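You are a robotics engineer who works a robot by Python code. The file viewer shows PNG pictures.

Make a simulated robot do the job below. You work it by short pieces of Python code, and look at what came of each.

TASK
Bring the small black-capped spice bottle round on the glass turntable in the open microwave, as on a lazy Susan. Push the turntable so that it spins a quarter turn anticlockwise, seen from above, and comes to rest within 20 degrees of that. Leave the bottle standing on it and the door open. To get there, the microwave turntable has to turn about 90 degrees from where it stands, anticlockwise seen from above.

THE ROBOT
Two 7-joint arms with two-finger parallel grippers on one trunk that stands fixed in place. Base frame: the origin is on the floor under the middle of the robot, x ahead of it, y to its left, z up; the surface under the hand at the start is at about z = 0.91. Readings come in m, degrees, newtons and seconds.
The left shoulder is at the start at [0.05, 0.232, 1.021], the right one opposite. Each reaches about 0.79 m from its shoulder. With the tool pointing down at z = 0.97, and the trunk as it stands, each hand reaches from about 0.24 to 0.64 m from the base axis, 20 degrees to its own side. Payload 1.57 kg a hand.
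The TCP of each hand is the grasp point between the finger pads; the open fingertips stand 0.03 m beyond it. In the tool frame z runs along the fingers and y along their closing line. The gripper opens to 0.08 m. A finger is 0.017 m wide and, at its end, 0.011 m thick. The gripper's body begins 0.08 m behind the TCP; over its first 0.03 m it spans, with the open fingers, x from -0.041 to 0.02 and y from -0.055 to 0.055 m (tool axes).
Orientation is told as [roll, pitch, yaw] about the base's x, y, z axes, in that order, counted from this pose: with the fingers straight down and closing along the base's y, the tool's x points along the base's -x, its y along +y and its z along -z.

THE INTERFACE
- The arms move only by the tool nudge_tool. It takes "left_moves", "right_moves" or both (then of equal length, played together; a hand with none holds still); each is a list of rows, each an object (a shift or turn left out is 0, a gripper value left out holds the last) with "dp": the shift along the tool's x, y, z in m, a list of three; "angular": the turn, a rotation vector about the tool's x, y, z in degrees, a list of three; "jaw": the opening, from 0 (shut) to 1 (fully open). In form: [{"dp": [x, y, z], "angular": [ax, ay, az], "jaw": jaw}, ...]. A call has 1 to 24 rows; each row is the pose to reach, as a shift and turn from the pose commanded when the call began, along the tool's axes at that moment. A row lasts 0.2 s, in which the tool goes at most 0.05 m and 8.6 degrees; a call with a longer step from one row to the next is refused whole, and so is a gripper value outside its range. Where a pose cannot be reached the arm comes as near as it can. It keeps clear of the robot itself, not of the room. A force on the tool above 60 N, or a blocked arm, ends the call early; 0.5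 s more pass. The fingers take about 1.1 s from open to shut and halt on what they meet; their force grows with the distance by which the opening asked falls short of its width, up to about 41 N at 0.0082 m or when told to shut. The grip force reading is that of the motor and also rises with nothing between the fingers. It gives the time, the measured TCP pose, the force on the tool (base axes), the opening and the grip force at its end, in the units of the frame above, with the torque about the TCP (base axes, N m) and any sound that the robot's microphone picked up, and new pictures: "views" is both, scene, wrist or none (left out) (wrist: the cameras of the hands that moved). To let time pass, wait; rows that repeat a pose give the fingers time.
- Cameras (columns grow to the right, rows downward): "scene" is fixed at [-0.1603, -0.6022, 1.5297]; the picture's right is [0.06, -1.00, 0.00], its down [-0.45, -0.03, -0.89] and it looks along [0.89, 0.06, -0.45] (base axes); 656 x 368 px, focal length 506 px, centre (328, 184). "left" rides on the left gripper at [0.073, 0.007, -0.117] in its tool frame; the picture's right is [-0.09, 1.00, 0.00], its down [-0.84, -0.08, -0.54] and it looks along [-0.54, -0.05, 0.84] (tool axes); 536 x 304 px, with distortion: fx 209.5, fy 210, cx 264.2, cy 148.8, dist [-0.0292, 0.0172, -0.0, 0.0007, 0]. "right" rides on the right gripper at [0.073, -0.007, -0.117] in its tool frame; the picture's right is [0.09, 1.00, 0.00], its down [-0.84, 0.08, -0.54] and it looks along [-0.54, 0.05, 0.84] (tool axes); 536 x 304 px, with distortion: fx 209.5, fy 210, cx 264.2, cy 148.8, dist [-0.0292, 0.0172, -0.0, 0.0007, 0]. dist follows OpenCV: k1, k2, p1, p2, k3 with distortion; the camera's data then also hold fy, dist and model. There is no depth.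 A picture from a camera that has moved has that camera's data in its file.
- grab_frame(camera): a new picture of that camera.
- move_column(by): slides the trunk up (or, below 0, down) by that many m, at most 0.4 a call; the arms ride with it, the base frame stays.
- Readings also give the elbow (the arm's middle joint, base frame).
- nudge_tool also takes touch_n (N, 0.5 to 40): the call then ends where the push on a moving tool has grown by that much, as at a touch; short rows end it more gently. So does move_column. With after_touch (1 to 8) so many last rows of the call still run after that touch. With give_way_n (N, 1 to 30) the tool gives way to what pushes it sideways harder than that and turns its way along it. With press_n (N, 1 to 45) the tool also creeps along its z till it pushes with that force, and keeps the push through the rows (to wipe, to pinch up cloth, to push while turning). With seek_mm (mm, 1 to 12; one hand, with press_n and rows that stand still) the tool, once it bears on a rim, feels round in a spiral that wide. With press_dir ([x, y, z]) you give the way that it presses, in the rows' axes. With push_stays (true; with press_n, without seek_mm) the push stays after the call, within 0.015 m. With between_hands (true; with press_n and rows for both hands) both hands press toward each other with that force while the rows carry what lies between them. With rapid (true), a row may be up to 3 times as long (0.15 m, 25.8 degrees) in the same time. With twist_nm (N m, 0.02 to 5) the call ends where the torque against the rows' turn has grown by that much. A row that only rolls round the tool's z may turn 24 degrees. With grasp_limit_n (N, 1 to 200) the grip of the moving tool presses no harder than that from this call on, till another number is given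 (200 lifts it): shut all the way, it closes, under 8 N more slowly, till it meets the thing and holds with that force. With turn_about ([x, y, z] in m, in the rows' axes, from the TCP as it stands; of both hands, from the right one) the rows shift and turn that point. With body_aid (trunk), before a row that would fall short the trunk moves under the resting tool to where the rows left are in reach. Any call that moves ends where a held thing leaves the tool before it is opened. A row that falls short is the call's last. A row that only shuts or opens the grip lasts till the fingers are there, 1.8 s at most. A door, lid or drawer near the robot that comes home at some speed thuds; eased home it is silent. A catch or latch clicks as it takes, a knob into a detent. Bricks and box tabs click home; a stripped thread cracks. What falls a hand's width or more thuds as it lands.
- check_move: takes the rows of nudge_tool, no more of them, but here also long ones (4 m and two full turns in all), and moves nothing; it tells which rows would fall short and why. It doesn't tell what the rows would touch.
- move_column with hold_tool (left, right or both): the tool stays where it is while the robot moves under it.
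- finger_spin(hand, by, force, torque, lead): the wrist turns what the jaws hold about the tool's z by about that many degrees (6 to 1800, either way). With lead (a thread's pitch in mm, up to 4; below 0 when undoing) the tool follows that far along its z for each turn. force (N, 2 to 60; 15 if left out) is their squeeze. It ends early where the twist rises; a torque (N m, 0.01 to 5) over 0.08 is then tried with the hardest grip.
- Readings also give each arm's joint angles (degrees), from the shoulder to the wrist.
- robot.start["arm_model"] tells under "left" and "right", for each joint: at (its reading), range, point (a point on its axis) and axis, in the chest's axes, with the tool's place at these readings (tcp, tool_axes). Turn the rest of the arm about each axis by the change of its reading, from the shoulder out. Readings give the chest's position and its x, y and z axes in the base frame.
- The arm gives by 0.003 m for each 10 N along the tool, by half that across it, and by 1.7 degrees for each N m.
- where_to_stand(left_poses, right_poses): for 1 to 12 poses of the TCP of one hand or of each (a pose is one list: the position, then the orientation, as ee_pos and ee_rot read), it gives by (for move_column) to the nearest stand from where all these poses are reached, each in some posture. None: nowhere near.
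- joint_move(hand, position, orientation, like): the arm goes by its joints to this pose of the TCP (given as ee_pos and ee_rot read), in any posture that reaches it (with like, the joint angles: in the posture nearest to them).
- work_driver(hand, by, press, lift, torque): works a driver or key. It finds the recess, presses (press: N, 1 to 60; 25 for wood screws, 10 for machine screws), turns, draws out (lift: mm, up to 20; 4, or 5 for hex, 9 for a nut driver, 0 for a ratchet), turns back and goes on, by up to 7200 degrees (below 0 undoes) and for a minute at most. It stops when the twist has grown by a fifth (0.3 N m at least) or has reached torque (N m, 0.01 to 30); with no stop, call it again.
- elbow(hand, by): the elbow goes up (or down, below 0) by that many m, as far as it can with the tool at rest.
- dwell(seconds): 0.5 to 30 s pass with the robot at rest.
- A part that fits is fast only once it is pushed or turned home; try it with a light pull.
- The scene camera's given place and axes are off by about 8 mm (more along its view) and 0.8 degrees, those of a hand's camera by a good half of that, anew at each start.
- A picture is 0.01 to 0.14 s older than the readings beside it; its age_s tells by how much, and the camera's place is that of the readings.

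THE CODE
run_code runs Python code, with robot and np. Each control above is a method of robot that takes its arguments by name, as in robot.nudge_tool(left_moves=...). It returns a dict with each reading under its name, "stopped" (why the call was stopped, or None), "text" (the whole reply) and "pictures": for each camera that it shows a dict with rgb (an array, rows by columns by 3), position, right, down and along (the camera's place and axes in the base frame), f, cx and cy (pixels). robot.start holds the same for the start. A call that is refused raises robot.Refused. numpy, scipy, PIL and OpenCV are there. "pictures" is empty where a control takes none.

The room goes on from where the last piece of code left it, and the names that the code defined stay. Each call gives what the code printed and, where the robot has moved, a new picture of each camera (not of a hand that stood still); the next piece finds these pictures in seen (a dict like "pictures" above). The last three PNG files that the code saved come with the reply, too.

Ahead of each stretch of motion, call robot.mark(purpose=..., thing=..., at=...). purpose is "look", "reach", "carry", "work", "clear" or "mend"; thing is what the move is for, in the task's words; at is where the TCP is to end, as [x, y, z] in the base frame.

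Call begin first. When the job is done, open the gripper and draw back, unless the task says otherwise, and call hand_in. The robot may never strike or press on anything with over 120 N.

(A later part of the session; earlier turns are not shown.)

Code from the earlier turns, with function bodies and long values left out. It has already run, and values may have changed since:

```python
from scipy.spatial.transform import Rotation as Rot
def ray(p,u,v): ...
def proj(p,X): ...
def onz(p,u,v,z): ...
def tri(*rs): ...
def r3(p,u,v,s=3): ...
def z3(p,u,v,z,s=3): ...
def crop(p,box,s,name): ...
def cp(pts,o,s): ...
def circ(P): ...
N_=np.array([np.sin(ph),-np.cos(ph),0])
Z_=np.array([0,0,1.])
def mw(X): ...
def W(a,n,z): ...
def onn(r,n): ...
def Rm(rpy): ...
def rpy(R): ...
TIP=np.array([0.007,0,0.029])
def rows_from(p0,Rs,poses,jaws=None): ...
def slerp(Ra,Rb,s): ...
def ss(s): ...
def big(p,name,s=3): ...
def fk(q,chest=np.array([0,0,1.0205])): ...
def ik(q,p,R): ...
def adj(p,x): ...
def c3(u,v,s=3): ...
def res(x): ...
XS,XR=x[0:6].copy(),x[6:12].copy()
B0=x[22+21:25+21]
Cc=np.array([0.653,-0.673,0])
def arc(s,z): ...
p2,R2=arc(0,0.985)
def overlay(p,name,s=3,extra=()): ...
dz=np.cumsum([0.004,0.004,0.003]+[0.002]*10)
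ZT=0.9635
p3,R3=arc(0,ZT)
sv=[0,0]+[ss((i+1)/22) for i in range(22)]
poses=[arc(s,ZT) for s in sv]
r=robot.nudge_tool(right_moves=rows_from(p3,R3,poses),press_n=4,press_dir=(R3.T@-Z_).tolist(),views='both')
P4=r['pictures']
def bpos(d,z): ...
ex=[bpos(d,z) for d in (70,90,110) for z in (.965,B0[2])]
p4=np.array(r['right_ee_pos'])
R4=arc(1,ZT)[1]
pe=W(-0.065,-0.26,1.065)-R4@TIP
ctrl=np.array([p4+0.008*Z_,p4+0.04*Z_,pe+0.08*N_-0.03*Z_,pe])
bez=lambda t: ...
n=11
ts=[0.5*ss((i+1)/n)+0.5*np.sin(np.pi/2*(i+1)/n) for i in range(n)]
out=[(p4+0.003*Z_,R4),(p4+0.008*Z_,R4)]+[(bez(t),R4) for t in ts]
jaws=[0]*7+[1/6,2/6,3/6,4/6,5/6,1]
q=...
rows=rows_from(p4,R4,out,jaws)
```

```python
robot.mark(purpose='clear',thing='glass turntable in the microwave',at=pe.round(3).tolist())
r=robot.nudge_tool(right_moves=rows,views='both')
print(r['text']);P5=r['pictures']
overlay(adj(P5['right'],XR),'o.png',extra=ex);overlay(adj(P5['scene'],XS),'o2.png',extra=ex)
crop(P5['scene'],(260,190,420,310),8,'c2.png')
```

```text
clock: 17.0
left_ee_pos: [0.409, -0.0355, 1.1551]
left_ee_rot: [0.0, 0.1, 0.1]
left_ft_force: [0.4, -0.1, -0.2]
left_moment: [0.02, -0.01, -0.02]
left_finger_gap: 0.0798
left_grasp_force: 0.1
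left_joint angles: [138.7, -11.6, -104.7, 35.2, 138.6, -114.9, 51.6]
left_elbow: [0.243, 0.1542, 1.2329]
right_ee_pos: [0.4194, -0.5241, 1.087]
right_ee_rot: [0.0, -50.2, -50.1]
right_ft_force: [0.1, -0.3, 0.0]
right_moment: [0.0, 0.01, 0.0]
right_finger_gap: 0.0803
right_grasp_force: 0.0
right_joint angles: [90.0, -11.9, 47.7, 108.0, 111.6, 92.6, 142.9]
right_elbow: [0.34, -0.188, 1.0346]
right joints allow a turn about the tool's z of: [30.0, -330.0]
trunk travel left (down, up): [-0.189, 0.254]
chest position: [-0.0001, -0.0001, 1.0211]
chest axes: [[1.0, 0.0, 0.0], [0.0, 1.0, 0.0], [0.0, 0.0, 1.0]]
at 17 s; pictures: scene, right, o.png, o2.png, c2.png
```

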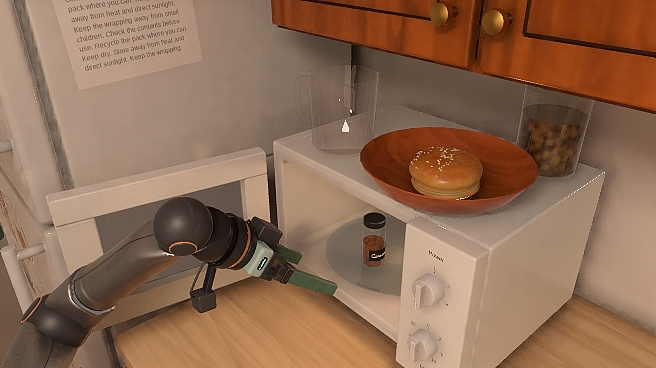

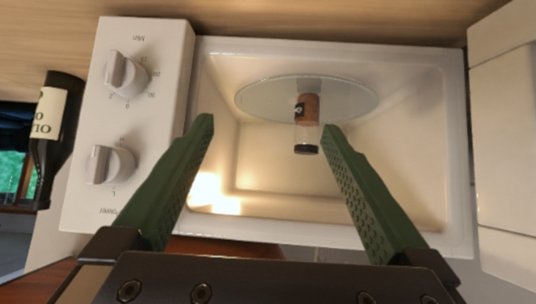

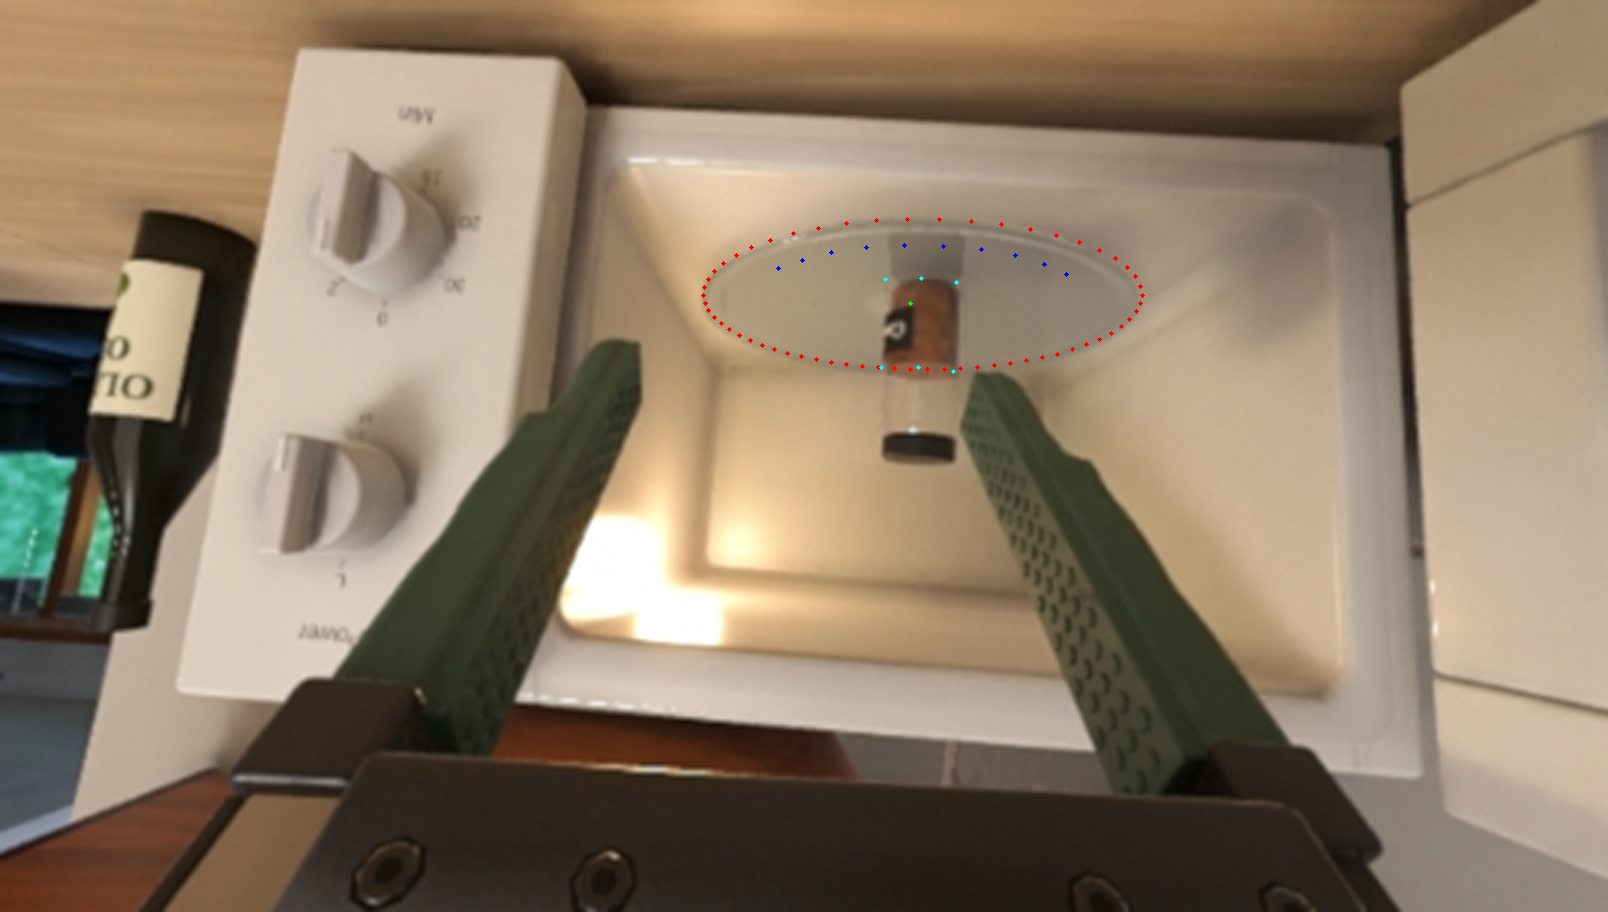

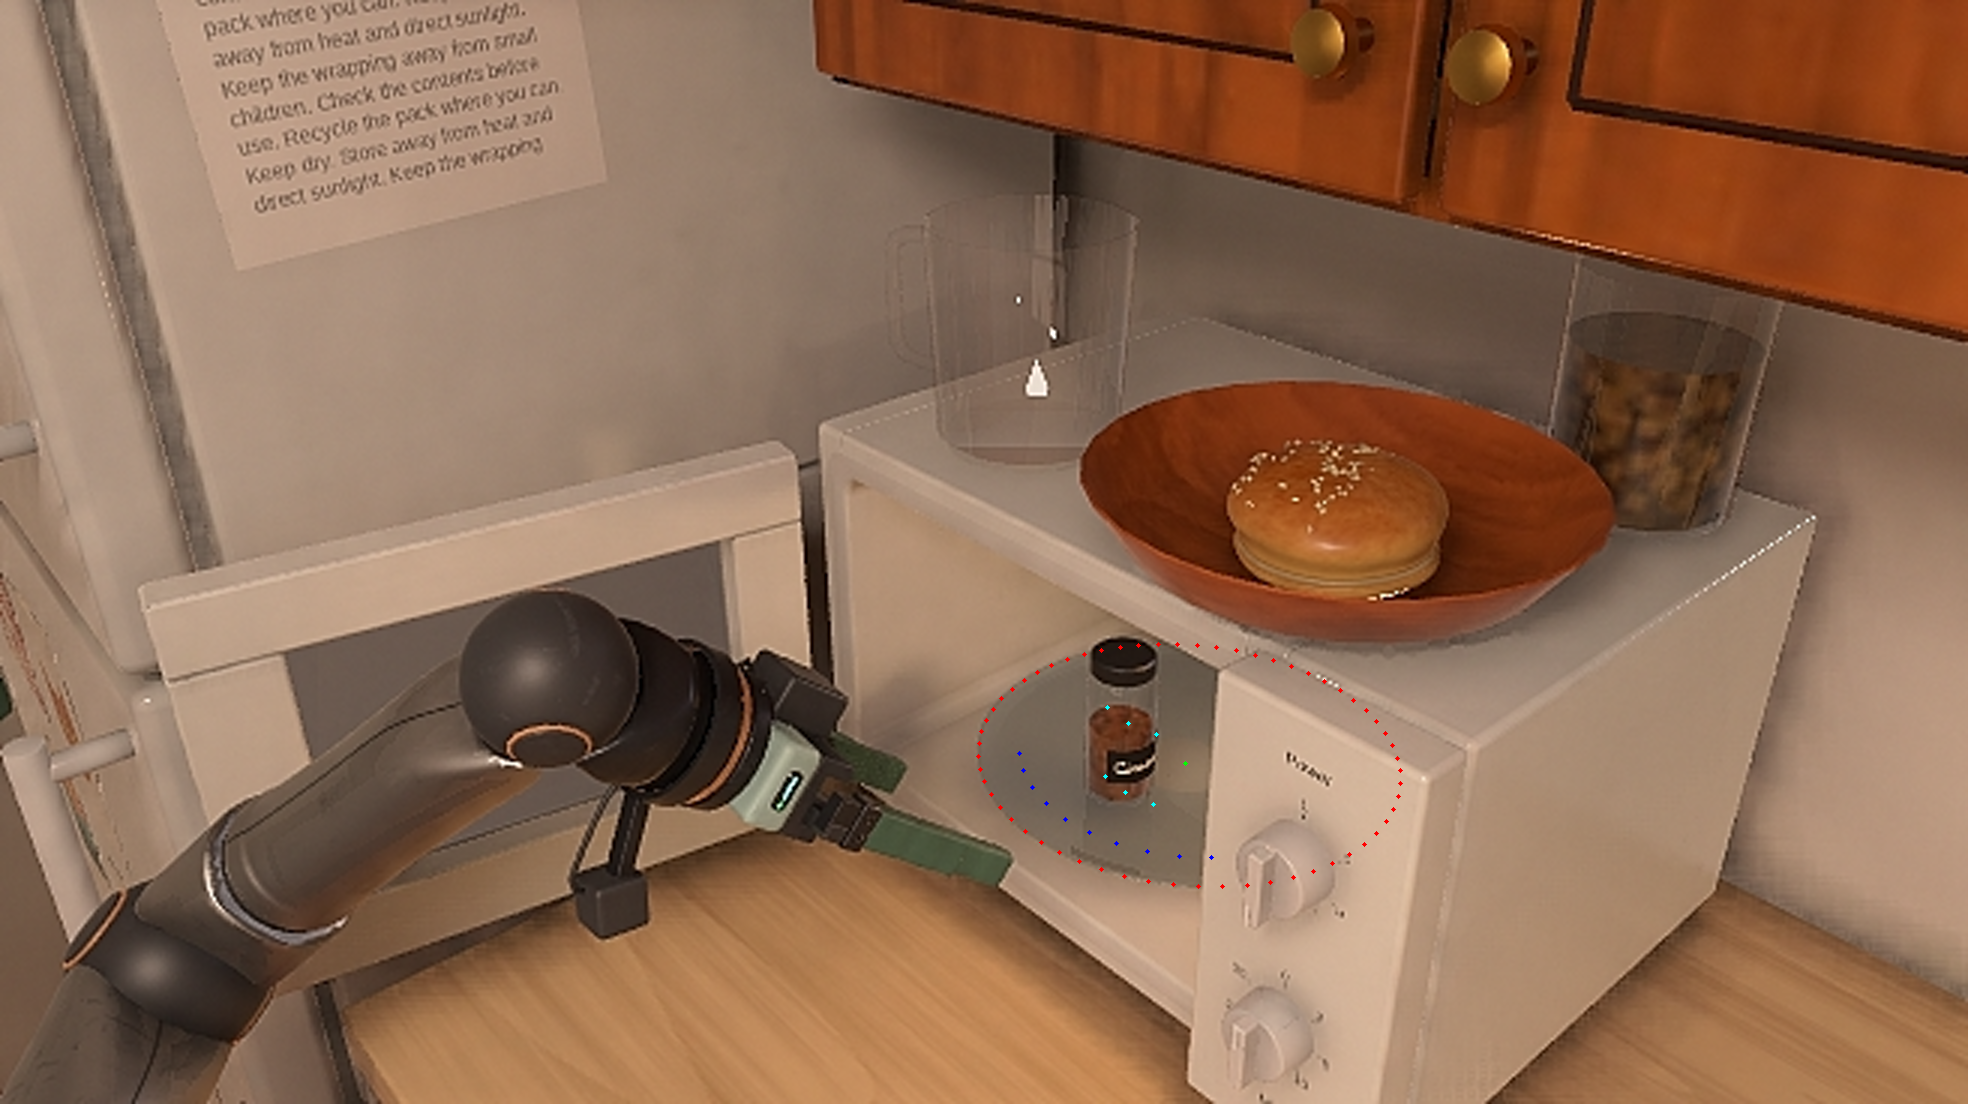

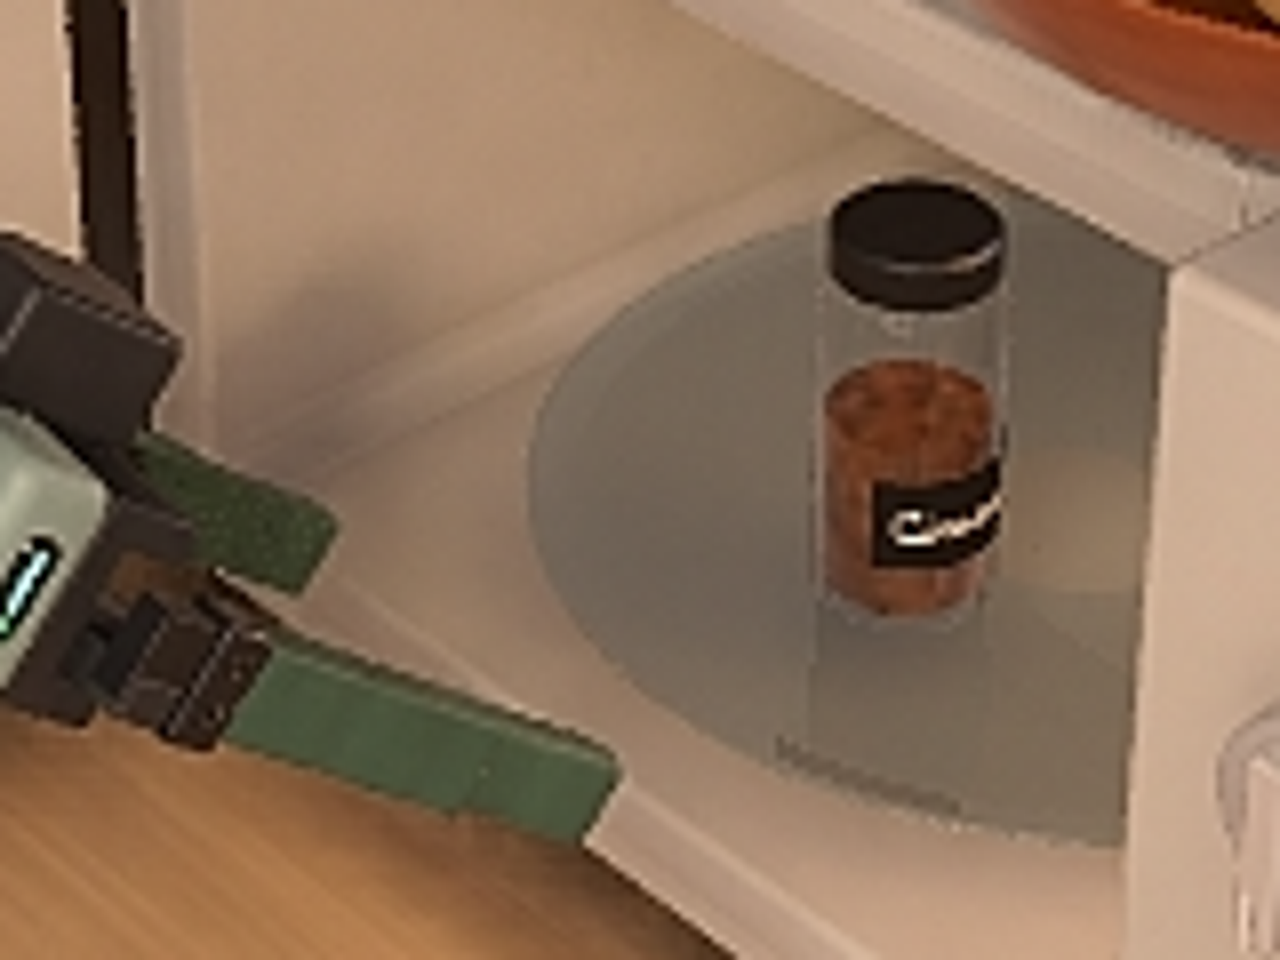

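```python
sa=adj(P5['scene'],XS)
b0=onz(sa,*cp([(908,215)],(260,190),8)[0],B0[2]);b1=onz(sa,*cp([(910,405)],(260,190),8)[0],B0[2])
ang=lambda b:np.degrees(np.arctan2(b[1]-Cc[1],b[0]-Cc[0]))
print('turn',ang(b1)-ang(b0),'radii',np.linalg.norm((b0-Cc)[:2]),np.linalg.norm((b1-Cc)[:2]))
g=robot.grab_frame(camera='scene')['pictures']['scene']
for p in (P4['scene'],P5['scene'],g):
    m=p['rgb'][210:231,360:390].mean(2)<55;print(np.argwhere(m).mean(0).round(2))
```

```text
turn 87.62619935860064 radii 0.06067780822832648 0.06099320379325351
[10.21 13.77]
[10.28 13.82]
[10.27 13.8 ]
at 17 s; pictures: none, as the robot has not moved
```

Request:
hand_in()

```text
Handed in.
```

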